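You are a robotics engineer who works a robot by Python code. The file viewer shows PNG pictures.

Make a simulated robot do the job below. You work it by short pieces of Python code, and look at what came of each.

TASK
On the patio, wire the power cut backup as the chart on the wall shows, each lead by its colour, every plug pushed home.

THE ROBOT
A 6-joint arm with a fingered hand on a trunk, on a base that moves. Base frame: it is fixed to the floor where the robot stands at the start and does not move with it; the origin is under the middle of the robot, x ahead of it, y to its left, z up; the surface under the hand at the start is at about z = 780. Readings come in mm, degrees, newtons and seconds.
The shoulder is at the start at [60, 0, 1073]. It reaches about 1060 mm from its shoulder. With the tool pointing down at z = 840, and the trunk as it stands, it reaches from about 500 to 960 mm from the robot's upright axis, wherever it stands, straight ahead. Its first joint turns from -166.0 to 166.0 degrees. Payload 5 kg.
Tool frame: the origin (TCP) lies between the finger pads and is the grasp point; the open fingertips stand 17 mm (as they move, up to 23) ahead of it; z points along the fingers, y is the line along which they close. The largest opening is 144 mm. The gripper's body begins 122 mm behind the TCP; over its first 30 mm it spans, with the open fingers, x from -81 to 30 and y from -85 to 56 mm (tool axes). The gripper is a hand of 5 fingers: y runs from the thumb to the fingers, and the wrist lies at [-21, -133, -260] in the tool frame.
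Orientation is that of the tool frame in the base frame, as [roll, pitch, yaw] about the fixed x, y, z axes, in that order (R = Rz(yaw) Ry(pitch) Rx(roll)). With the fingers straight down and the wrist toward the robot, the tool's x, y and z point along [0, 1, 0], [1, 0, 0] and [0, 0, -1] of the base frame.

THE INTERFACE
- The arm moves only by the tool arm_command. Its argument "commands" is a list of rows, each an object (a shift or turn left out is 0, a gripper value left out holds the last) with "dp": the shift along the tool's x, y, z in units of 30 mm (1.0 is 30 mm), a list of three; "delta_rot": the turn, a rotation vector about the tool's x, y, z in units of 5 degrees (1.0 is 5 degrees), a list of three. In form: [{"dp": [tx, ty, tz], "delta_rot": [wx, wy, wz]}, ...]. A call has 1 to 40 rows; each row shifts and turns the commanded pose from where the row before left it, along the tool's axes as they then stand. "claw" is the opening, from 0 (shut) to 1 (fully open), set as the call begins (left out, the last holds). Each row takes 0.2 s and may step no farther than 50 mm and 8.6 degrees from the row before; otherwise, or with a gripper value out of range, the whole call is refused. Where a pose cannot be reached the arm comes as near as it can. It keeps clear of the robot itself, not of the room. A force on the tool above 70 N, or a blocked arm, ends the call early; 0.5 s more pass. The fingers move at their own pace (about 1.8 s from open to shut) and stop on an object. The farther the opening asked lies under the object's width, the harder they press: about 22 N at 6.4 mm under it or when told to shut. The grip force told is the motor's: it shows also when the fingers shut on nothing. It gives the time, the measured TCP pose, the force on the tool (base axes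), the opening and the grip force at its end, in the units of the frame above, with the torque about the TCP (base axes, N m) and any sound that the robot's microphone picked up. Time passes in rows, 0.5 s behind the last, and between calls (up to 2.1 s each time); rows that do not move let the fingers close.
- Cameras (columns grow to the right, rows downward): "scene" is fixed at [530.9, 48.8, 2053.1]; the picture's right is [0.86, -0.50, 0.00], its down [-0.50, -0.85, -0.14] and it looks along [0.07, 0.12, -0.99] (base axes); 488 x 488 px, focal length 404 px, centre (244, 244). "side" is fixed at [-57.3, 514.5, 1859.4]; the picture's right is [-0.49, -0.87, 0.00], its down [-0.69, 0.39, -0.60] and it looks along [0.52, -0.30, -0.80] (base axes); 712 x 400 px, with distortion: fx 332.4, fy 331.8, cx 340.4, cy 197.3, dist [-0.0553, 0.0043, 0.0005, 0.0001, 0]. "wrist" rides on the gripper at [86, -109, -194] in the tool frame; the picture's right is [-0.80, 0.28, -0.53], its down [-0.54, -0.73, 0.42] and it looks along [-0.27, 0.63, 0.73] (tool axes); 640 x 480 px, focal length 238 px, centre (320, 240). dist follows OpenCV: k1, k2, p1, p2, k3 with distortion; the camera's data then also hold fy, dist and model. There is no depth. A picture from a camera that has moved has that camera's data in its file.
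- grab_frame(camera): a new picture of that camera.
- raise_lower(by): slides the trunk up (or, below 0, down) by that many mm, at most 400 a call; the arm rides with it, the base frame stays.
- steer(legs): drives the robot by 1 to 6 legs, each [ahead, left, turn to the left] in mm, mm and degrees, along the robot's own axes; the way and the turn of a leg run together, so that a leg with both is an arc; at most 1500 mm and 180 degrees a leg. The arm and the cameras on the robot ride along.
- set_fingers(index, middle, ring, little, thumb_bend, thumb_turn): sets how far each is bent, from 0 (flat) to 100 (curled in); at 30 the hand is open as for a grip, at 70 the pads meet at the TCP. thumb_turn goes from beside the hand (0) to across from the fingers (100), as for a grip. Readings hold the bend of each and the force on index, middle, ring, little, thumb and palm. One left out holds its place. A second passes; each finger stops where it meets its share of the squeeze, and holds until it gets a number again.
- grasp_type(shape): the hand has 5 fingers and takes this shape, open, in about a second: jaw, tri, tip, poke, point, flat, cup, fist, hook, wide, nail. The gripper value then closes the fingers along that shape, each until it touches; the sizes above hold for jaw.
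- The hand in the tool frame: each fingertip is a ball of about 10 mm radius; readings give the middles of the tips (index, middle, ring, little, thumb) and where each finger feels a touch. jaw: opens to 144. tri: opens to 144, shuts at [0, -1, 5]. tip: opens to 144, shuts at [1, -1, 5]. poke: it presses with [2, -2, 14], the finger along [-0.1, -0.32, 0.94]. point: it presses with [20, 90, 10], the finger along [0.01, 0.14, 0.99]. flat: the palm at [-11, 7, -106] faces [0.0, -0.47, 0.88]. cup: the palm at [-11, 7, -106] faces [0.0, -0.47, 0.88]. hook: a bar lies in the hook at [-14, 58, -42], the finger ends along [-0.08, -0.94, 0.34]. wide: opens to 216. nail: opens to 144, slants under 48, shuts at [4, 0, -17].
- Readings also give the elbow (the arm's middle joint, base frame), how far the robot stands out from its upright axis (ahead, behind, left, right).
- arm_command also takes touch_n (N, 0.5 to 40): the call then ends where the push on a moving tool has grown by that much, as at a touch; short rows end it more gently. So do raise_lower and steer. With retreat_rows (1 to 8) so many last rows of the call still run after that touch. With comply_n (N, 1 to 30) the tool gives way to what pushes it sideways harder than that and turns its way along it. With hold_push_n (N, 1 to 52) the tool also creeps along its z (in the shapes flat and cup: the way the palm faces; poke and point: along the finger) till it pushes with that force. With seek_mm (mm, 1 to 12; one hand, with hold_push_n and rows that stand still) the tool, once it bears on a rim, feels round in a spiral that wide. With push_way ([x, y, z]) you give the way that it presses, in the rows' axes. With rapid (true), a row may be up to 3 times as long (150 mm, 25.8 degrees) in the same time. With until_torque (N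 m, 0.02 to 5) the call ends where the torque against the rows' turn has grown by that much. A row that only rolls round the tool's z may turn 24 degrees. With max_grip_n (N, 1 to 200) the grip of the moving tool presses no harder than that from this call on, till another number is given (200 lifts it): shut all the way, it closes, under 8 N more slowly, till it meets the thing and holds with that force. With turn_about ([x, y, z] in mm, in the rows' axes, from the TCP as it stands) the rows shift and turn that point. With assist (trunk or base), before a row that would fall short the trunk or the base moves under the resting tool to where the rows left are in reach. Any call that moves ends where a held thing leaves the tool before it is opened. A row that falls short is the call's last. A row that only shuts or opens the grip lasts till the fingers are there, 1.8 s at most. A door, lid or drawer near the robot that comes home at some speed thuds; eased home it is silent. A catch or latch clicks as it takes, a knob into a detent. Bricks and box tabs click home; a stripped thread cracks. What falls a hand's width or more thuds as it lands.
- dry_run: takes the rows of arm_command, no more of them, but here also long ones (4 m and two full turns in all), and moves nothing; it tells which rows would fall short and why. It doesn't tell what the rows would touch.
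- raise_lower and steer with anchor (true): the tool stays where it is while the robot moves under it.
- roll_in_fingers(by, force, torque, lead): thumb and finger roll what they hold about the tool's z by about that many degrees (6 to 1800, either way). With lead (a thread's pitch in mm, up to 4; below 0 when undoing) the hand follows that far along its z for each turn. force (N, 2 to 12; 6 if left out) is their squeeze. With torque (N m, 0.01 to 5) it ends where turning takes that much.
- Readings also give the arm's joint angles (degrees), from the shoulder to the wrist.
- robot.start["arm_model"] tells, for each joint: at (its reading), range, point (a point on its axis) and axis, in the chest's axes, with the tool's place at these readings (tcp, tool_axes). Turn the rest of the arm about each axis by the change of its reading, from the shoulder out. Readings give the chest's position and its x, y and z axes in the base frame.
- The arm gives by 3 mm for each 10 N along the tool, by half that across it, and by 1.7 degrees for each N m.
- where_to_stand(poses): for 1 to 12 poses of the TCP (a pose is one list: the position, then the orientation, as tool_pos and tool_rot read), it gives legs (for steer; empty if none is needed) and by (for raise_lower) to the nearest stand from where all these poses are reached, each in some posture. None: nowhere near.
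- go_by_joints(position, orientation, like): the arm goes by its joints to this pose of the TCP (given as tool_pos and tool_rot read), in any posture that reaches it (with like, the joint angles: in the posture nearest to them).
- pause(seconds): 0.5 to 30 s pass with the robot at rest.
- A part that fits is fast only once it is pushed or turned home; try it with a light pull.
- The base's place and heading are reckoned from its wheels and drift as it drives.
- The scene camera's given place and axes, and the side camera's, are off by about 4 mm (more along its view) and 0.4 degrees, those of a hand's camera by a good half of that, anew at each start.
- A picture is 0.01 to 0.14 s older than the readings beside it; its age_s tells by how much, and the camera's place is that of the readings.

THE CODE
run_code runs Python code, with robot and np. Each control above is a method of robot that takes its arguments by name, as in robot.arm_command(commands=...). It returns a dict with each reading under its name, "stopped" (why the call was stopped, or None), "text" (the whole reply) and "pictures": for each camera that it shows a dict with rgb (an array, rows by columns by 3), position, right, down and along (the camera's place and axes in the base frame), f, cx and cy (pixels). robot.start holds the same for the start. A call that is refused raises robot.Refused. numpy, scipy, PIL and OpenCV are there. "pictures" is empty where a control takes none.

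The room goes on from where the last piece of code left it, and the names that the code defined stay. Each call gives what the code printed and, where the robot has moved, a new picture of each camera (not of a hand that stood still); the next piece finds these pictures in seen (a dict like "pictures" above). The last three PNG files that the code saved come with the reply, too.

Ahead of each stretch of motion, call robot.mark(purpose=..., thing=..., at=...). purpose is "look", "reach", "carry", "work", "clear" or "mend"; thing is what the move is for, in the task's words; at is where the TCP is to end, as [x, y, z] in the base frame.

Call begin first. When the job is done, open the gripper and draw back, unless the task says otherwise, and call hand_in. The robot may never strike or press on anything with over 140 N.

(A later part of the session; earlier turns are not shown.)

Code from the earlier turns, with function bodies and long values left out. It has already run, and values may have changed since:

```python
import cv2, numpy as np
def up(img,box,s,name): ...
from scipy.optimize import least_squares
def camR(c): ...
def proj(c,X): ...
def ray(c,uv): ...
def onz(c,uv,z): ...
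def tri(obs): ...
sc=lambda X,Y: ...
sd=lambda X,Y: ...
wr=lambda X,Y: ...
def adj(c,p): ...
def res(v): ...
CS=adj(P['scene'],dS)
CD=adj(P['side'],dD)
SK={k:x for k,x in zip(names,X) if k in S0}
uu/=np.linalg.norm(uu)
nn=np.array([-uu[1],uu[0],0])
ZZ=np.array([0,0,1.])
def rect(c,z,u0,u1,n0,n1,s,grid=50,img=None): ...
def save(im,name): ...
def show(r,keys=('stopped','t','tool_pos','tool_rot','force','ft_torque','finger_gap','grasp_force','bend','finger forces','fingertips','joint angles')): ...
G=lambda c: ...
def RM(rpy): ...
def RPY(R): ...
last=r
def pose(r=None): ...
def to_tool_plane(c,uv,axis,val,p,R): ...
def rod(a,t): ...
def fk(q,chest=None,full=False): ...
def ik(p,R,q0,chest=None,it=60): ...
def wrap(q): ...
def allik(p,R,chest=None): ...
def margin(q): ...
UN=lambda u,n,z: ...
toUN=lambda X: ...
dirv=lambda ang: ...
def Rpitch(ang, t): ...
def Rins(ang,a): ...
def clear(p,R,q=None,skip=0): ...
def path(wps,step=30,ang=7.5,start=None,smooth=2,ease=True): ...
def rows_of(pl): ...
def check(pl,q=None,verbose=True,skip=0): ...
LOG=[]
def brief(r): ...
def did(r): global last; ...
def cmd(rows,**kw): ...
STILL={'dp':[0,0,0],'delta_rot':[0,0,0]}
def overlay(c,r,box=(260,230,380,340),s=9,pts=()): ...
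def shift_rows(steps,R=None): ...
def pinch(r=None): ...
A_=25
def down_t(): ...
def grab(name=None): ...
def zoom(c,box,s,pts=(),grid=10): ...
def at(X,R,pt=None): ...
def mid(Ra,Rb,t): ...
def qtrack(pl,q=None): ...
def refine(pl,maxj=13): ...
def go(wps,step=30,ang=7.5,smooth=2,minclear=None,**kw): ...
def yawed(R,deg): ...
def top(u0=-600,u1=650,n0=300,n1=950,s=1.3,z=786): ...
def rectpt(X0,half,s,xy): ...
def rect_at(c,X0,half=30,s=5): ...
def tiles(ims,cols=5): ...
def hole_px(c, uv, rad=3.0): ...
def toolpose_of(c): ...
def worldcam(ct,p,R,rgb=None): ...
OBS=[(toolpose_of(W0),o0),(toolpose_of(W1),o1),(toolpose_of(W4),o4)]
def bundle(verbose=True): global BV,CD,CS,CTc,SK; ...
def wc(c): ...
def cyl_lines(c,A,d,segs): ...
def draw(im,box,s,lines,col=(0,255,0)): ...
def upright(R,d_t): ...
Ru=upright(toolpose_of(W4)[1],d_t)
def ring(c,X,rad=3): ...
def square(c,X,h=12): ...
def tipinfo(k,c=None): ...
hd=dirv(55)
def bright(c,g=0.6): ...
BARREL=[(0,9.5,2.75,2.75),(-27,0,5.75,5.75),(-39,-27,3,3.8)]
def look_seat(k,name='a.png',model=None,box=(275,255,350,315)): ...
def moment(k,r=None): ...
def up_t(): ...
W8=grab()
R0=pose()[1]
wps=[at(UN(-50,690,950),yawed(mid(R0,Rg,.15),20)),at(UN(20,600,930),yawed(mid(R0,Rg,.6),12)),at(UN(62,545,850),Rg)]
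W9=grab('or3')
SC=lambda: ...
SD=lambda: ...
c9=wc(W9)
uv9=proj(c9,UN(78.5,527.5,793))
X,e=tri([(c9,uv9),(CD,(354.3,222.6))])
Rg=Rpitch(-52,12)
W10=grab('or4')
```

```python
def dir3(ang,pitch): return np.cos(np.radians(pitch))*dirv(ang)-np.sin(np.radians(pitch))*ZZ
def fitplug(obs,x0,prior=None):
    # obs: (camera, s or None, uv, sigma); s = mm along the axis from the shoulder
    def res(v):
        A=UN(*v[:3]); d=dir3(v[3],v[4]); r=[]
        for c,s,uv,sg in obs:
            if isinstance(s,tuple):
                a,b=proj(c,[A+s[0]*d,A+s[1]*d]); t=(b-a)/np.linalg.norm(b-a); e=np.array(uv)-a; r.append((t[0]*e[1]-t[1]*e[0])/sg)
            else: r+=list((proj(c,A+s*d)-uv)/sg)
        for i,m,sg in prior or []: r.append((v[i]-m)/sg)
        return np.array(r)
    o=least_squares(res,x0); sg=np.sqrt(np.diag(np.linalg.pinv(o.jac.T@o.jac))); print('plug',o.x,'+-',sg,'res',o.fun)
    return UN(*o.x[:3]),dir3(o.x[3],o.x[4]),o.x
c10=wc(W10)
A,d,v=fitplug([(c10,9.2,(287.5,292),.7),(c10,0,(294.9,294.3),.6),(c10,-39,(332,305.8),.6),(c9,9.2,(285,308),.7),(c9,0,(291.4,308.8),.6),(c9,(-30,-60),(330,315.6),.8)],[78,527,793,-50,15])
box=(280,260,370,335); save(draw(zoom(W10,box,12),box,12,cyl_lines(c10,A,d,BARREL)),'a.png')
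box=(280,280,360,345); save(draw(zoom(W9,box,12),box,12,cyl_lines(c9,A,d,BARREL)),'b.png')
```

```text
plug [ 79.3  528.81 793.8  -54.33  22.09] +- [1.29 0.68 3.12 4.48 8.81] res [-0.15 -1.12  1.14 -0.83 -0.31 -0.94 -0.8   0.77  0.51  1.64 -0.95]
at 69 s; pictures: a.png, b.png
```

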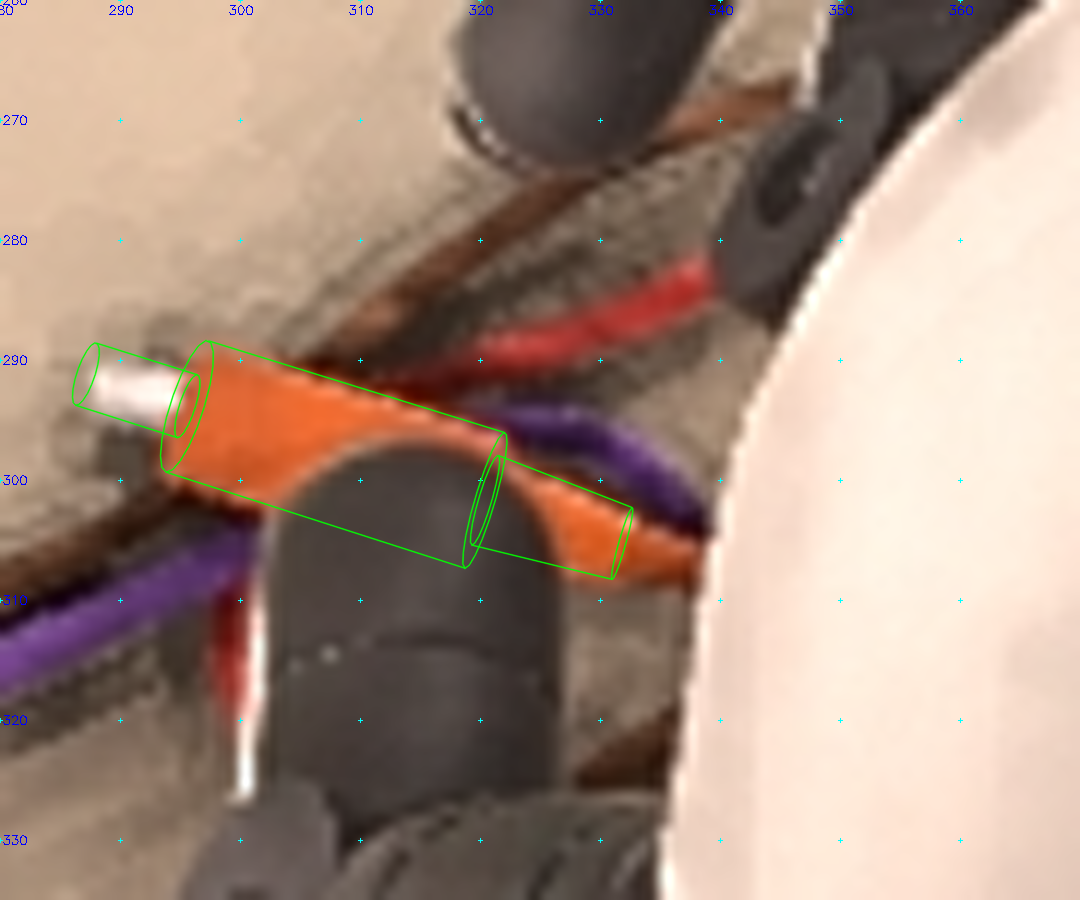

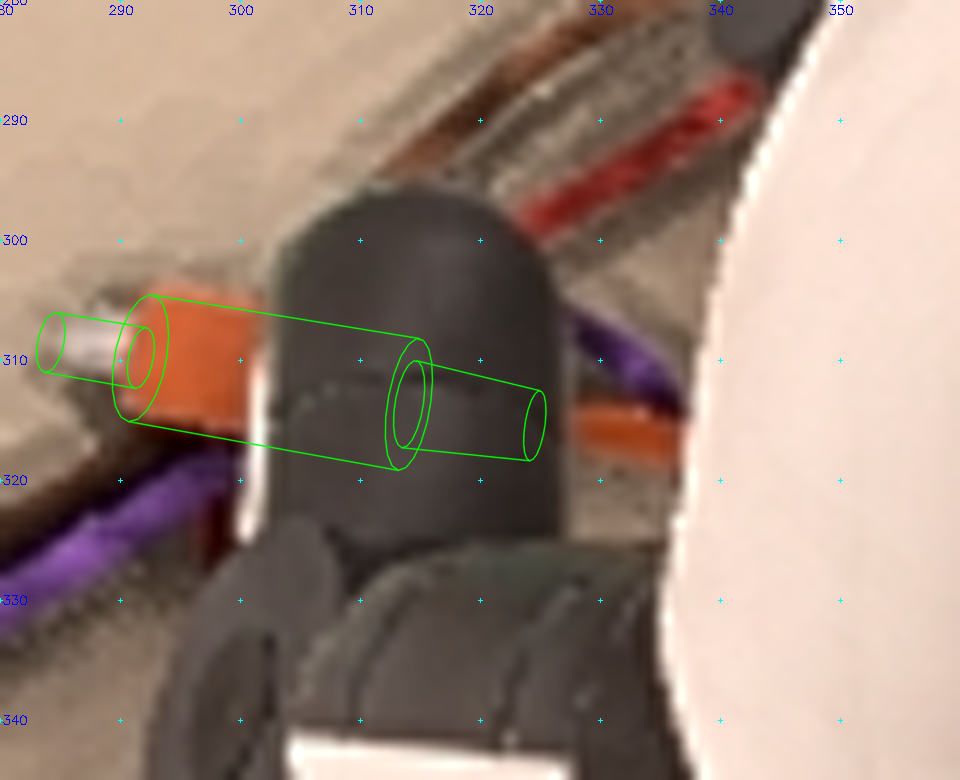

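```python
Rg=Rpitch(-53,10); GP=np.array([2.5,-1.0,-12.0])
pl=path([at(A-19*d,Rg,GP)],step=6,start=toolpose_of(W10)); check(pl)
r=cmd(rows_of(pl),touch_n=3,claw=0.15)
W11=grab(); box=(280,255,360,325); save(draw(zoom(W11,box,13),box,13,cyl_lines(wc(W11),A,d,BARREL)),'a.png')
```

```text
rows 6 ik True margin 33 jump 1 |j6|min 102 clear (15.9, 1) end [ -11.   49.   82. -131. -102.   70.]
t 70.9 unz [ 66.56 543.43 788.7 ] rot [179.8, -10.0, -121.2] F(unz) [-0.2  -0.24 -0.3 ] T [-0.02, 0.0, -0.01] gap 19.8 grip 0.2 ff [0.1, 0.0, 0.0, 0.0, 0.1, 0.1] stop None ["joints allow a turn about the tool's z of: [120.0, -80.0]"]
at 71 s; pictures: scene, wrist, side, a.png
```

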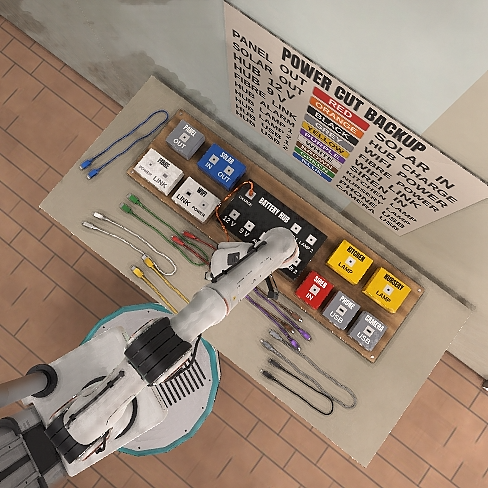

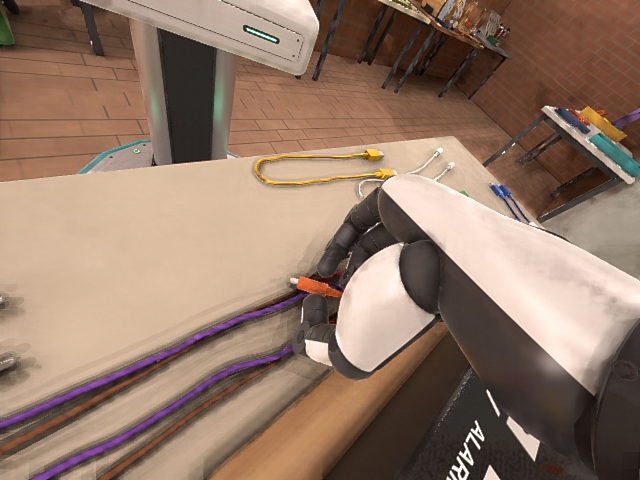

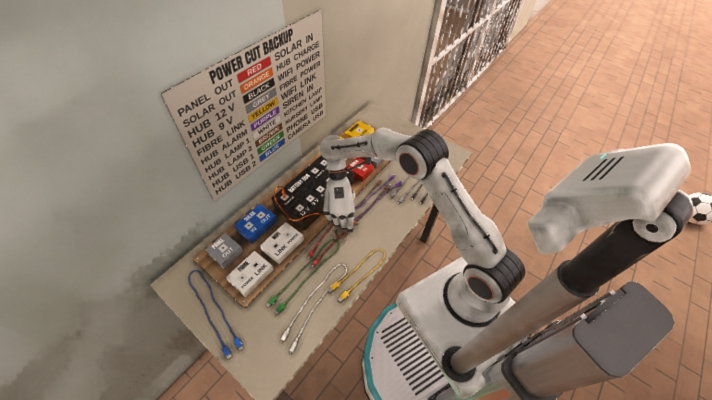

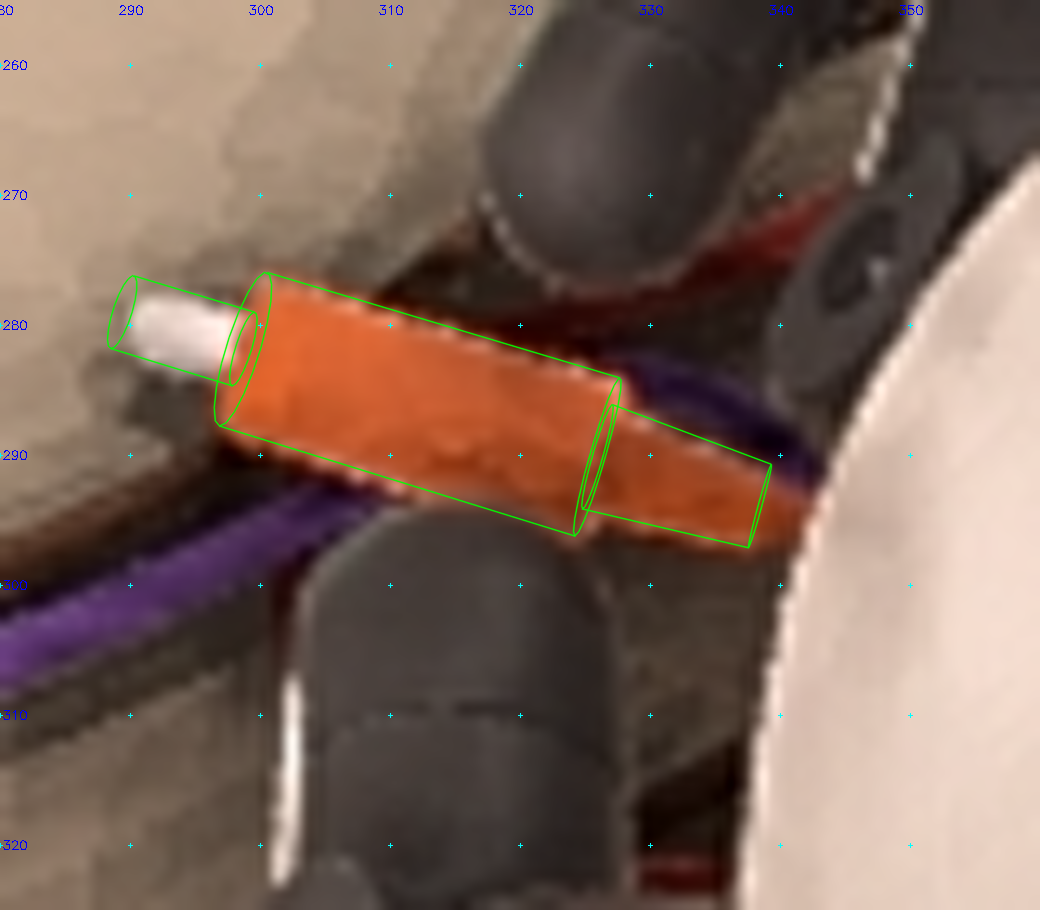

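```python
r=cmd([STILL]*5,claw=0.0,max_grip_n=10)
W12=grab(); box=(280,260,350,315); save(draw(zoom(W12,box,14),box,14,cyl_lines(wc(W12),A,d,BARREL)),'a.png')
p,R=toolpose_of(W12); print(R.T@(A-p),R.T@d)
robot.mark(purpose='carry',thing='orange lead, second plug to SOLAR OUT',at=(SK['SOLOUT']+15*ZZ).round().tolist())
r=cmd(shift_rows([4*ZZ,8*ZZ,10*ZZ,12*ZZ,12*ZZ,8*ZZ]))
W13=grab(); save(zoom(W13,box,14),'b.png')
```

```text
t 73.0 unz [ 66.56 543.43 788.8 ] rot [179.9, -10.0, -121.2] F(unz) [0.15 0.91 0.7 ] T [0.02, 0.01, 0.01] gap 4.5 grip 9.9 ff [8.3, 0.0, 0.0, 0.0, 8.3, 0.1] stop None ['mean force: [0.01, -0.09, 0.11]', 'touch: [[-0.7, 3.1, -8.0], -, -, -, [-1.4, -6.9, -8.0]]', "joints allow a turn about the tool's z of: [120.0, -80.0]"]
[19.63 -1.04 -1.99] [0.85 0.02 0.53]
t 74.6 unz [ 65.87 544.13 843.6 ] rot [180.0, -9.8, -121.3] F(unz) [ 0.02  0.32 -0.4 ] T [-0.02, -0.02, 0.01] gap 4.5 grip 10.0 ff [8.3, 0.0, 0.0, 0.1, 8.3, 0.0] stop None ['touch: [[-1.1, 3.9, -7.8], -, -, -, [-1.6, -6.8, -8.8]]', "joints allow a turn about the tool's z of: [110.0, -90.0]"]
at 75 s; pictures: scene, wrist, side, a.png, b.png
```

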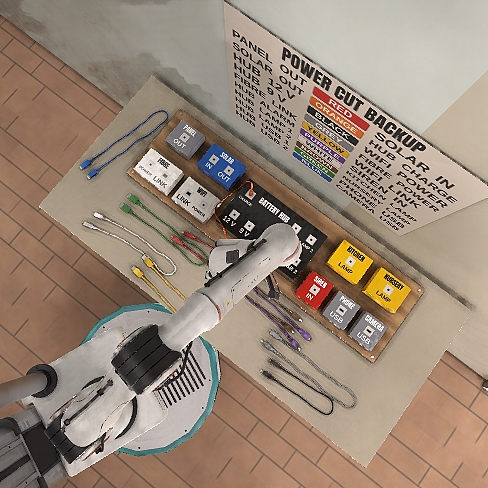

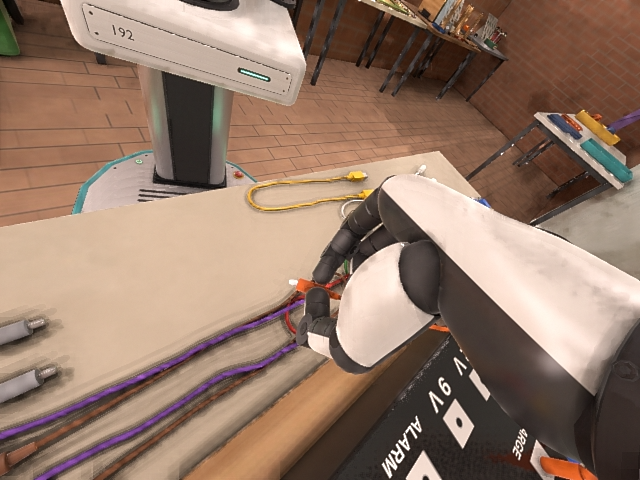

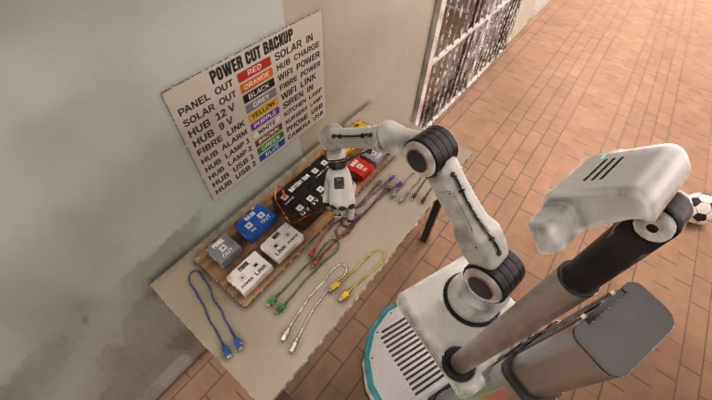

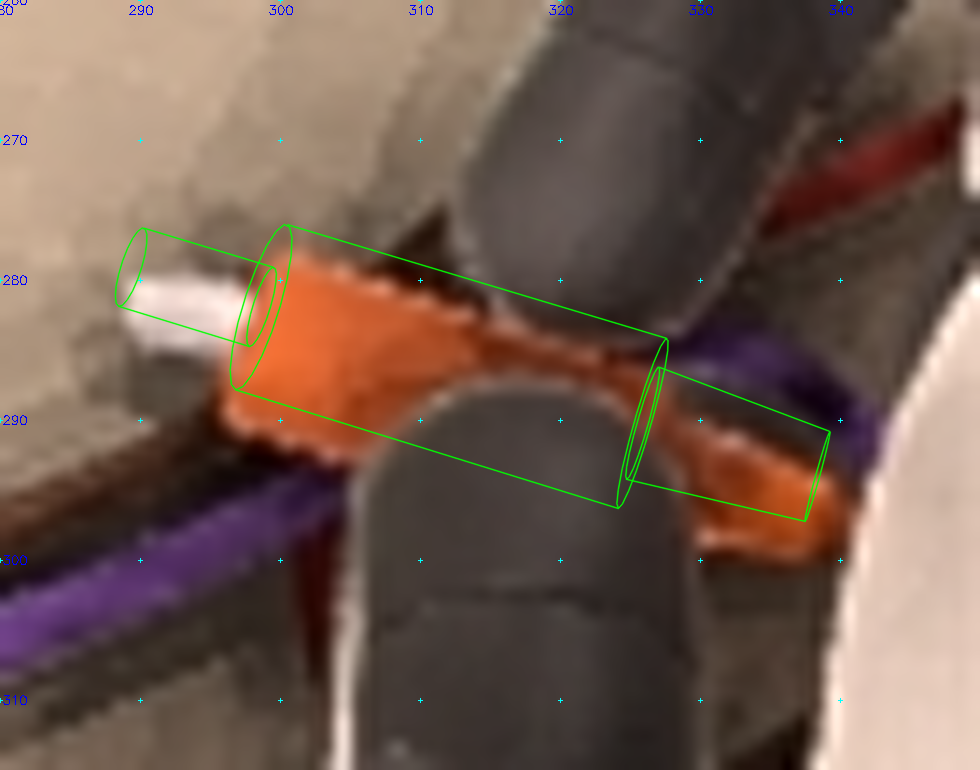

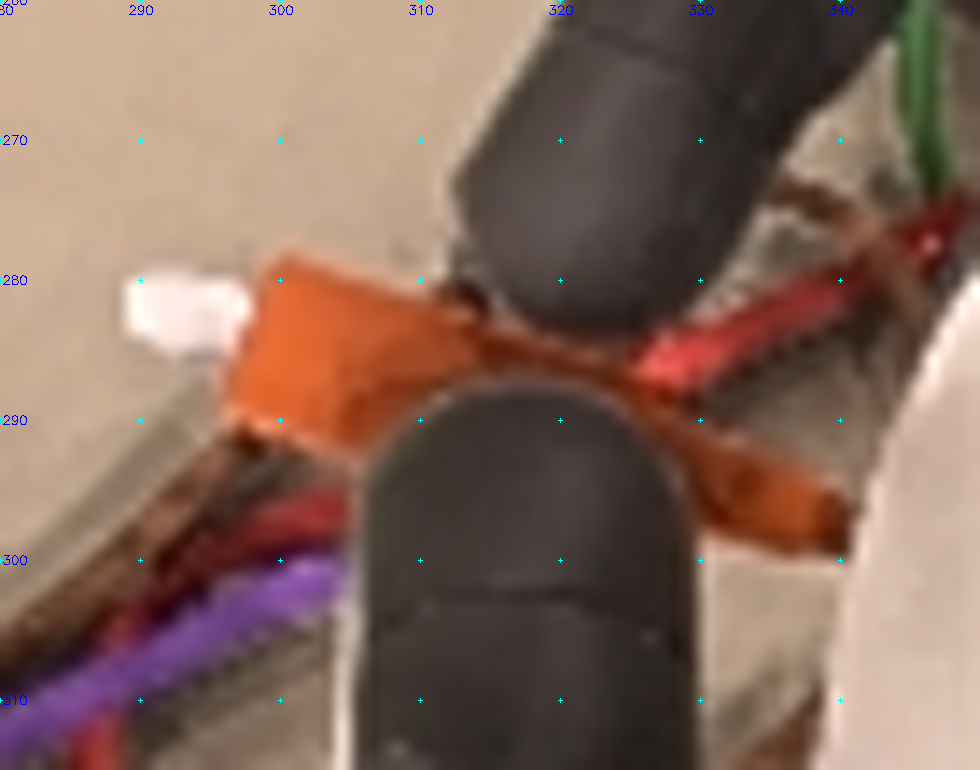

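```python
import itertools
def touches(r=None):
    r=r or last
    for l in r['text'].split('\n'):
        if l.startswith('touch:'): return eval(l[6:].replace(' -,',' None,').replace('[-,','[None,').replace(' -]',' None]').replace(' -,',' None,'))
def touchmid(n=3):
    ms=[]
    for l in LOG[::-1][:n]:
        t=touches(l)
        if t and t[0] and t[4]: ms.append((np.array(t[0])+t[4])/2)
    return np.mean(ms,0)
def inhand(pts,tm,slope=-0.02):
    # pts: list of (s or (s0,s1), uv); tm: middle of the two touches
    def un(v):
        d=np.array([np.cos(np.radians(v[3])),v[4],np.sin(np.radians(v[3]))]); return v[:3],d/np.linalg.norm(d)
    def res(v):
        A,d=un(v); r=[]
        for s,uv in pts:
            if isinstance(s,tuple):
                a,b=proj(CTc,[A+s[0]*d,A+s[1]*d]); t=(b-a)/np.linalg.norm(b-a); e=np.array(uv)-a; r.append((t[0]*e[1]-t[1]*e[0])/0.3)
            else: r+=list((proj(CTc,A+s*d)-uv)/0.4)
        e=tm-A; e=e-(e@d)*d; r+=[e[1]/0.5,np.cross(d,[0,1,0])@e/1.0,(v[4]-slope)/0.025]
        return np.array(r)
    o=least_squares(res,[18,-2,0,25,0]); A,d=un(o.x); print('in hand',o.x,'grip at',round((tm-A)@d,1),'res',o.fun); return A,d
tm=touchmid(2); print(tm)
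sh_t,d_t=inhand([(9.2,(288.8,281.6)),(0,(298.3,284.0)),(-39,(337.5,296.8))],tm); tip_t=sh_t+9.5*d_t
def Rfor(h,d_t):
    a=np.degrees(np.arctan2(d_t[2],d_t[0])); return upright(Rins(h,a),d_t)
def best_path(pts,R1,ts,step=30,ang=7,pt=None,yaws=(0,20,40,-20),tail=()):
    # pts: pinch positions; ts: share of the turn done at each; tries extra yaw to keep the wrist bent
    R0=pose()[1]; out=[]
    for yw in yaws:
        wps=[at(X,yawed(mid(R0,R1,t),yw*np.sin(np.pi*t)),pt) for X,t in zip(pts,ts)]+list(tail)
        pl=path(wps,step,ang); qs,ok=qtrack(pl)
        if not ok: print(yw,'no ik'); continue
        mm=min(margin(q) for q in qs); m6=np.abs(qs[:,5]).min(); trav=np.abs(np.diff(qs,axis=0)).max(1).sum()
        out.append((trav+max(0,25-m6)*8+(1000 if mm<4 else 0)+abs(yw)*.5,yw,mm,m6,wps))
    out.sort(key=lambda o:o[0]); print([(round(o[0]),o[1],round(o[2]),round(o[3])) for o in out]); return out[0][-1]
Ri=Rfor(52,d_t); k='SOLOUT'
wps=best_path([UN(20,620,990),UN(-60,770,1110),UN(-125,868,1090),UN(-150,872,935)],Ri,[.3,.8,1,1],tail=[at(SK[k]+45*ZZ,Ri,tip_t)])
r=go(wps,step=30,ang=7,minclear=10)
W14=grab('solout1'); c=wc(W14)
box=(235,235,350,320); im=zoom(bright(W14,.8),box,10); draw(im,box,10,cyl_lines(CTc,sh_t,d_t,BARREL)); draw(im,box,10,[ring(c,SK[k]),square(c,SK[k])],(255,0,255)); save(im,'a.png')
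up(G('side')['rgb'],(190,150,370,300),6,'c.png')
```

```text
[-1.2  -1.68 -8.15]
in hand [18.24 -2.06  0.67 25.67 -0.02] grip at -21.3 res [ 0.6  -0.47 -0.33  0.78 -0.34 -0.06 -0.24  0.47 -0.15]
[(338, 20, 5, 5), (493, 40, 37, 5), (1378, -20, -153, 12), (1457, 0, -153, 5)]
rows 28 ik True margin 5 jump 12 |j6|min 5 clear (18.2, 11) end [ -43.   38.  104. -159.   41.   76.]
t 81.3 unz [-138.95  814.57  902.1 ] rot [177.6, 64.0, 161.5] F(unz) [-0.5  -0.45  0.4 ] T [-0.03, 0.02, 0.0] gap 4.4 grip 10.1 ff [7.8, 0.1, 0.0, 0.0, 7.8, 0.0] stop None ['touch: [[-1.0, 3.7, -7.8], -, -, -, [-0.7, -7.2, -8.4]]', "joints allow a turn about the tool's z of: [170.0, -20.0]"]
at 81 s; pictures: scene, wrist, side, a.png, c.png
```

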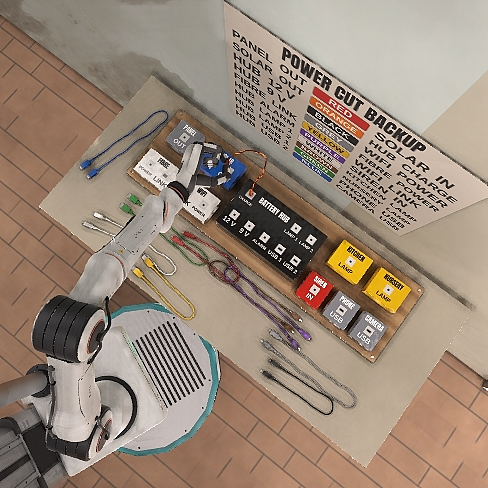

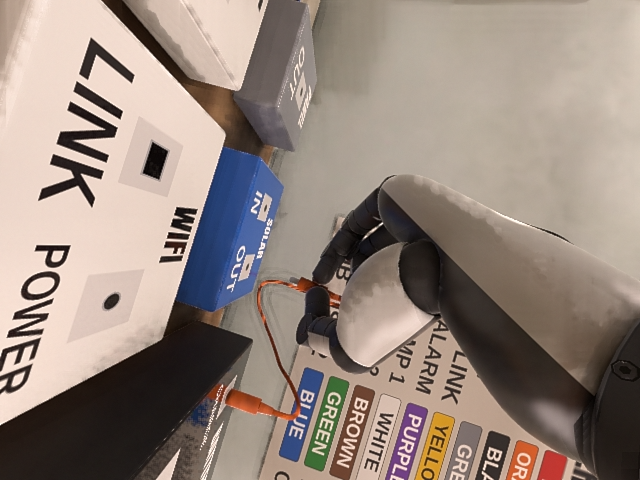

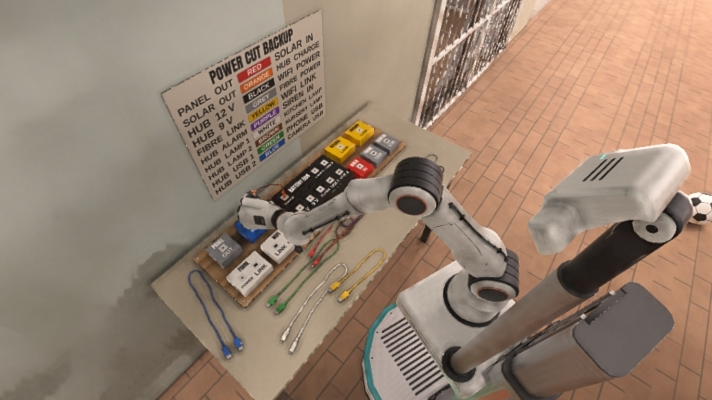

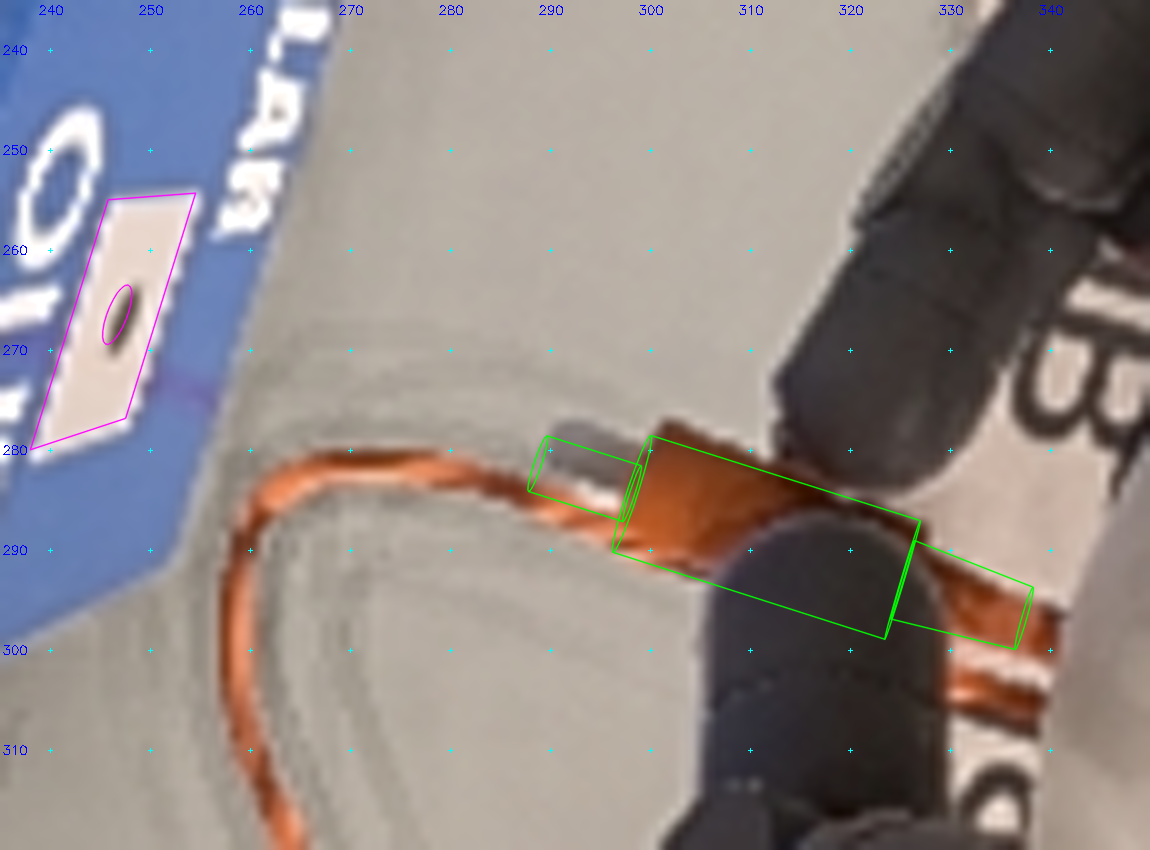

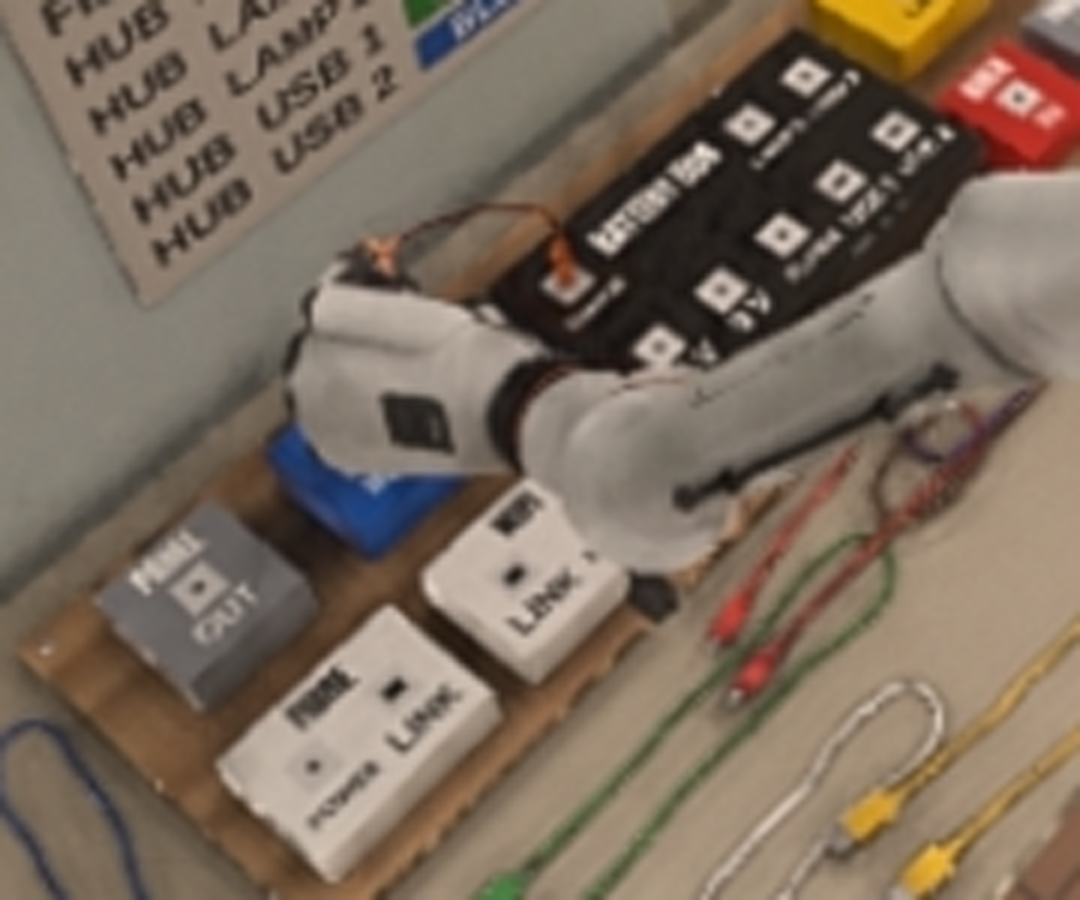

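```python
print(last['joint angles'])
def addview(W,keys,name='b.png'):
    c=wc(W); ob={}; ims=[]
    for k in keys:
        uv=proj(c,SK[k])
        if not(12<uv[0]<628 and 12<uv[1]<468): continue
        dist=(SK[k]-c['position'])@c['along']; big=('USB' in k or 'LINK' in k or k in('PHONE','CAMERA'))
        q,ar=hole_px(W,uv,max(2.5,(8 if big else 3.2)*238/dist))
        ok=np.linalg.norm(q-uv)<max(2.2,2.5*238/dist); print(k,q-uv,round(ar),ok)
        if ok: ob[k]=q
        x,y=int(np.clip(uv[0],25,615)),int(np.clip(uv[1],25,455)); ims.append(zoom(W,(x-25,y-25,x+25,y+25),5,pts=[q],grid=0))
    if ims and name: save(tiles(ims),name)
    if ob: OBS.append((toolpose_of(W),ob))
    return ob
addview(W14,['SOLOUT','SOLIN','PANEL','WPOW','WLINK']); bundle(False)
print(toUN(SK['SOLOUT']))
tm=touchmid(3)
sh_t,d_t=inhand([(9.2,(290.2,279.4)),(0,(299.2,282.6)),(-39,(338,297.0))],tm); tip_t=sh_t+9.5*d_t
box=(280,262,350,312); save(draw(zoom(bright(W14,.8),box,16),box,16,cyl_lines(CTc,sh_t,d_t,BARREL)),'a.png')
```

```text
[-42.7, 37.9, 0.0, 103.6, -158.5, 40.6, 76.2]
SOLOUT [0.76 0.68] 12 True
SOLIN [0.63 0.67] 13 True
PANEL [0.54 0.69] 14 True
WPOW [2.24 0.63] 170 True
WLINK [1.22 0.93] 575 True
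cost 15.8 n 224 hand [-0.27  1.77 -0.46  0.17 -0.08  0.01] +- [0.6  0.68 0.66 0.11 0.1  0.09] th -0.01
[-143.27  808.13  832.23]
in hand [18.69 -1.56 -2.   20.49 -0.02] grip at -20.7 res [-0.05  0.03  0.21  0.49 -0.45  0.28 -0.98  1.17  0.13]
at 81 s; pictures: b.png, a.png
```

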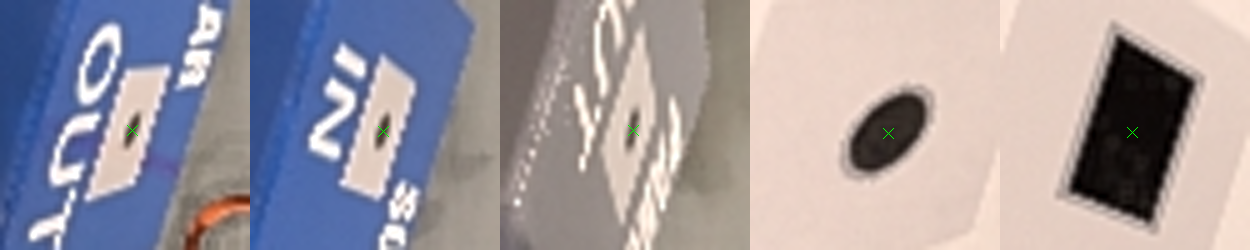

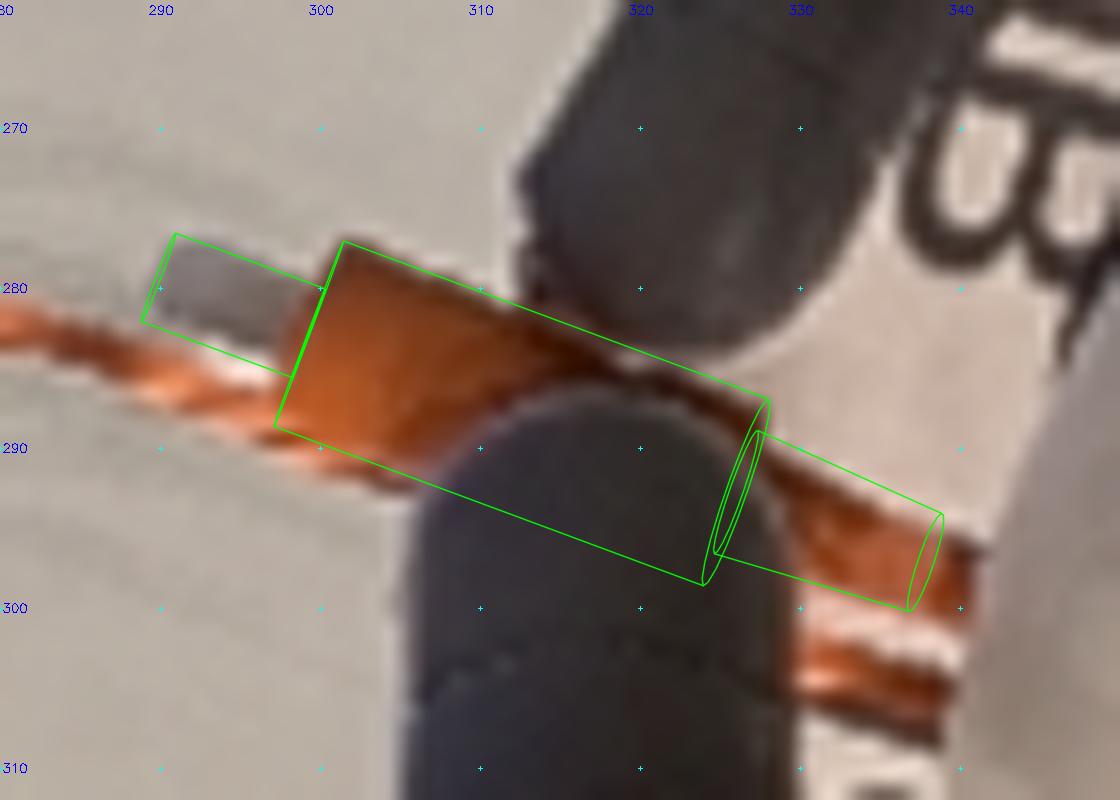

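```python
def hover(k,h,W,height=3.5,name='a.png',model=None,step=12):
    global Ru
    Ru=Rfor(h,d_t) if np.isscalar(h) else h
    pl=path([at(SK[k]+height*ZZ,Ru,tip_t)],step=step,ang=4,start=toolpose_of(W)); ok,q,cl,j=check(pl); assert ok and j<25
    cmd(rows_of(pl))
    W=grab(); p,R=toolpose_of(W); c=wc(W)
    print('tip-hole',toUN(p+R@tip_t-SK[k]),toUN(R@d_t))
    box=(272,258,345,310); im=zoom(bright(W,.8),box,16)
    draw(im,box,16,(model or (lambda c:cyl_lines(c,sh_t,d_t,BARREL)))(CTc)); draw(im,box,16,[ring(c,SK[k]),square(c,SK[k])],(255,0,255)); save(im,name)
    return W
W15=hover('SOLOUT',47,W14); save(zoom(W15,(272,258,345,310),16),'b.png')
```

```text
rows 6 ik True margin 6 jump 3 |j6|min 40 clear (20.3, 1) end [ -46.   46.  100. -155.   54.   68.]
t 82.7 unz [-137.67  815.35  862.5 ] rot [177.1, 69.7, 155.8] F(unz) [-0.33 -0.3   0.2 ] T [0.05, -0.01, 0.02] gap 4.4 grip 10.4 ff [7.9, 0.0, 0.0, 0.0, 7.8, 0.1] stop None ['touch: [[-0.8, 4.0, -8.4], -, -, -, [0.1, -7.0, -7.6]]', "joints allow a turn about the tool's z of: [130.0, -30.0]"]
tip-hole [1.35 0.35 3.69] [ 0.  0. -1.]
at 83 s; pictures: scene, wrist, side, a.png, b.png
```

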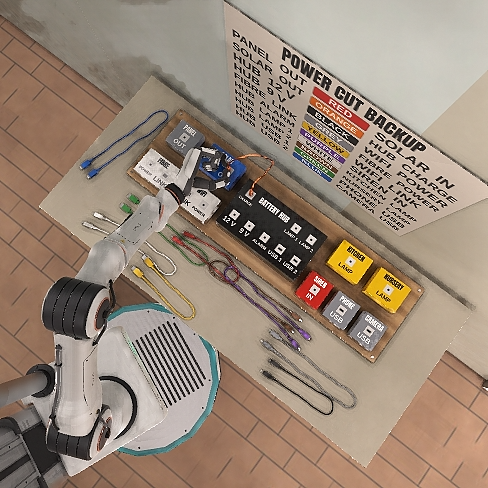

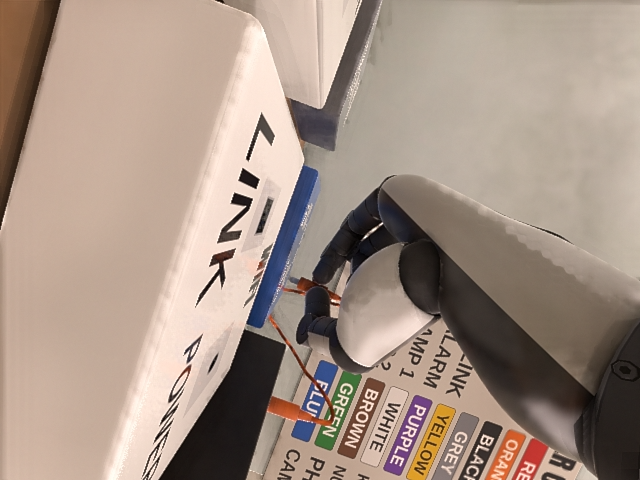

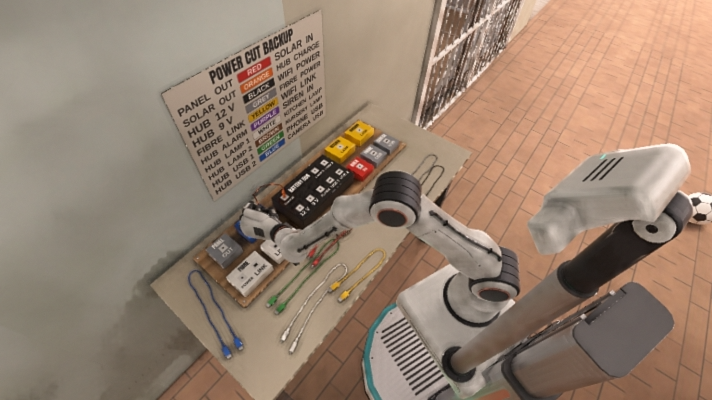

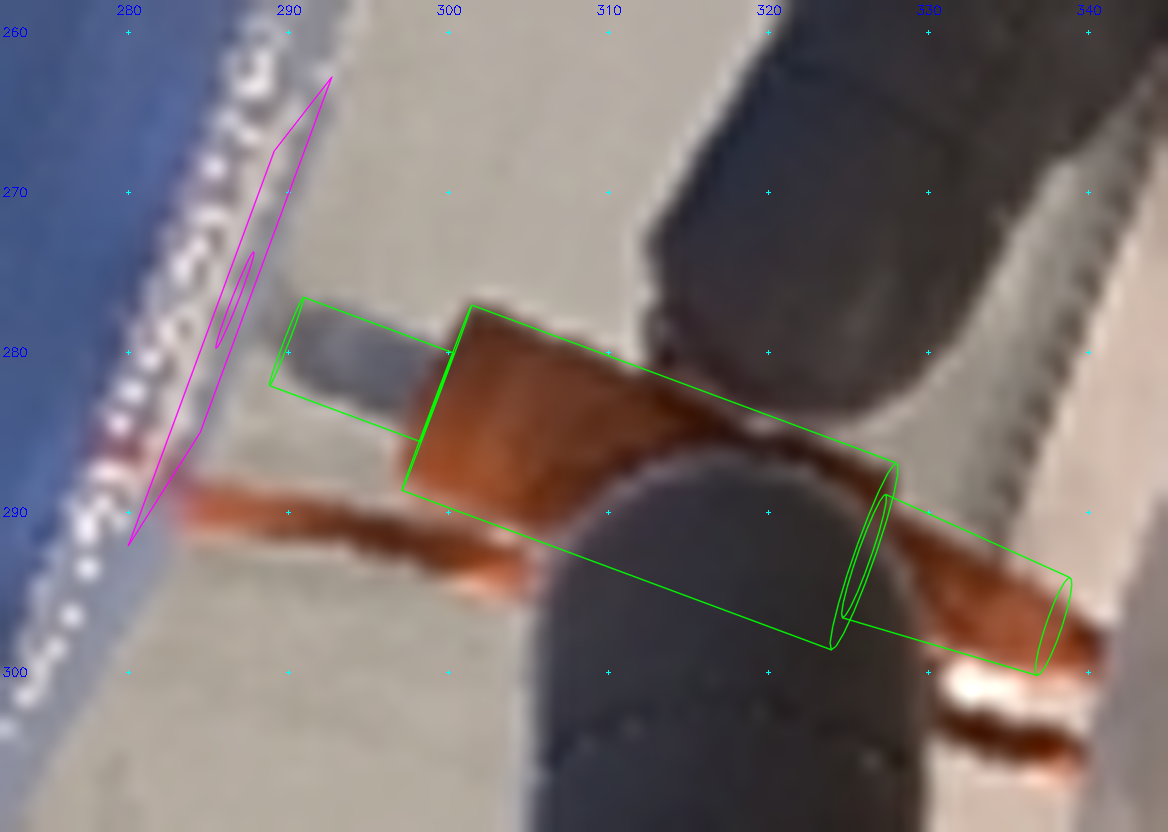

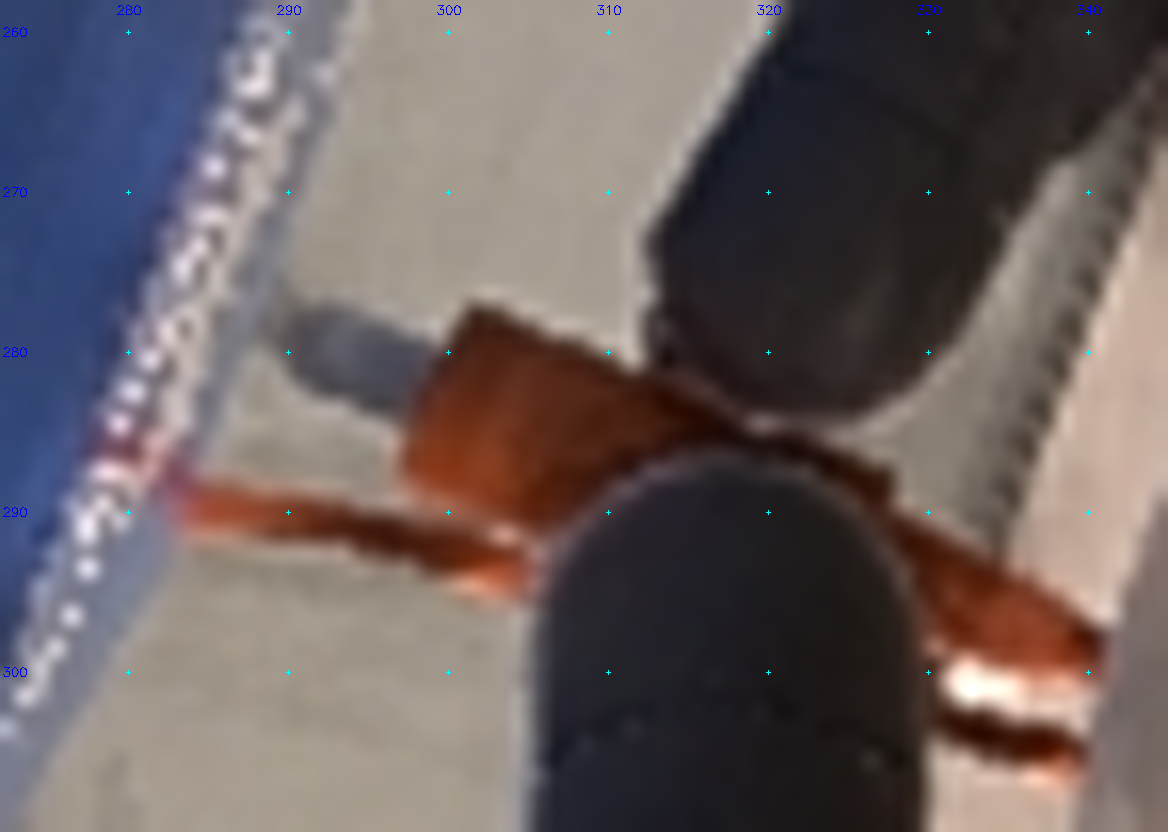

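```python
def enter(k,e,touch=3,n=12):
    robot.mark(purpose='work',thing=f'{LEAD} plug into {NAMES[k]}',at=(pose()[0]-13*ZZ).round().tolist())
    r=cmd(shift_rows([e/2-1.2*ZZ]*2+[-1.0*ZZ]*n),touch_n=touch)
    W=grab(); t=tipinfo(k,W); print('tip',t); return W,t
NAMES={'PANEL':'PANEL OUT','SOLIN':'SOLAR IN','SOLOUT':'SOLAR OUT','FPOW':'FIBRE POWER','FLINK':'FIBRE LINK','WLINK':'WIFI LINK','WPOW':'WIFI POWER','CHARGE':'HUB CHARGE','12V':'HUB 12 V','9V':'HUB 9 V','ALARM':'HUB ALARM','USB1':'HUB USB 1','USB2':'HUB USB 2','LAMP1':'HUB LAMP 1','LAMP2':'HUB LAMP 2','SIREN':'SIREN IN','PHONE':'PHONE USB','CAMERA':'CAMERA USB','KITCHEN':'KITCHEN LAMP','NURSERY':'NURSERY LAMP'}
LEAD='orange'; k='SOLOUT'
W,t=enter(k,-0.8*uu-0.2*nn); save(zoom(W,(272,258,345,310),16),'b.png')
if t[2]<-1:
    r=cmd([STILL]*6,hold_push_n=7,push_way=down_t(),claw=0.0,max_grip_n=30); W=look_seat(k); print(tipinfo(k,W),moment(k))
```

```text
t 85.0 unz [-139.85  814.18  857.2 ] rot [177.1, 69.7, 155.8] F(unz) [-0.5   0.09 -0.7 ] T [0.01, -0.02, -0.01] gap 2.9 grip 10.1 ff [8.5, 0.0, 0.0, 0.1, 8.3, 0.0] stop stopped in row 9: the force on the tool changed by as much as was asked; the commanded pose now lies on the row's line, as far along as the tool got ['touch: [[1.1, 3.9, -8.5], -, -, -, [0.5, -6.4, -7.9]]', "joints allow a turn about the tool's z of: [130.0, -30.0]", "stopped in row 9: the force on the tool changed by as much as was asked; the commanded pose now lies on the row's line, as far along as the tool got"]
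tip [-1.27 -0.94 -2.23]
t 86.7 unz [-140.84  816.29  854.4 ] rot [176.1, 69.7, 154.9] F(unz) [-1.64  1.3   5.6 ] T [0.07, 0.04, 0.01] gap 2.3 grip 22.5 ff [20.7, 0.0, 0.0, 0.1, 17.8, 0.0] stop None ['mean force: [0.65, 1.72, 4.5]', 'touch: [[3.6, 5.0, -7.0], -, -, -, [1.1, -6.2, -7.7]]', "joints allow a turn about the tool's z of: [130.0, -30.0]"]
[-2.54  0.69 -4.88] [ 3.04 26.67 26.5 ]
at 87 s; pictures: scene, wrist, side, b.png, a.png
```

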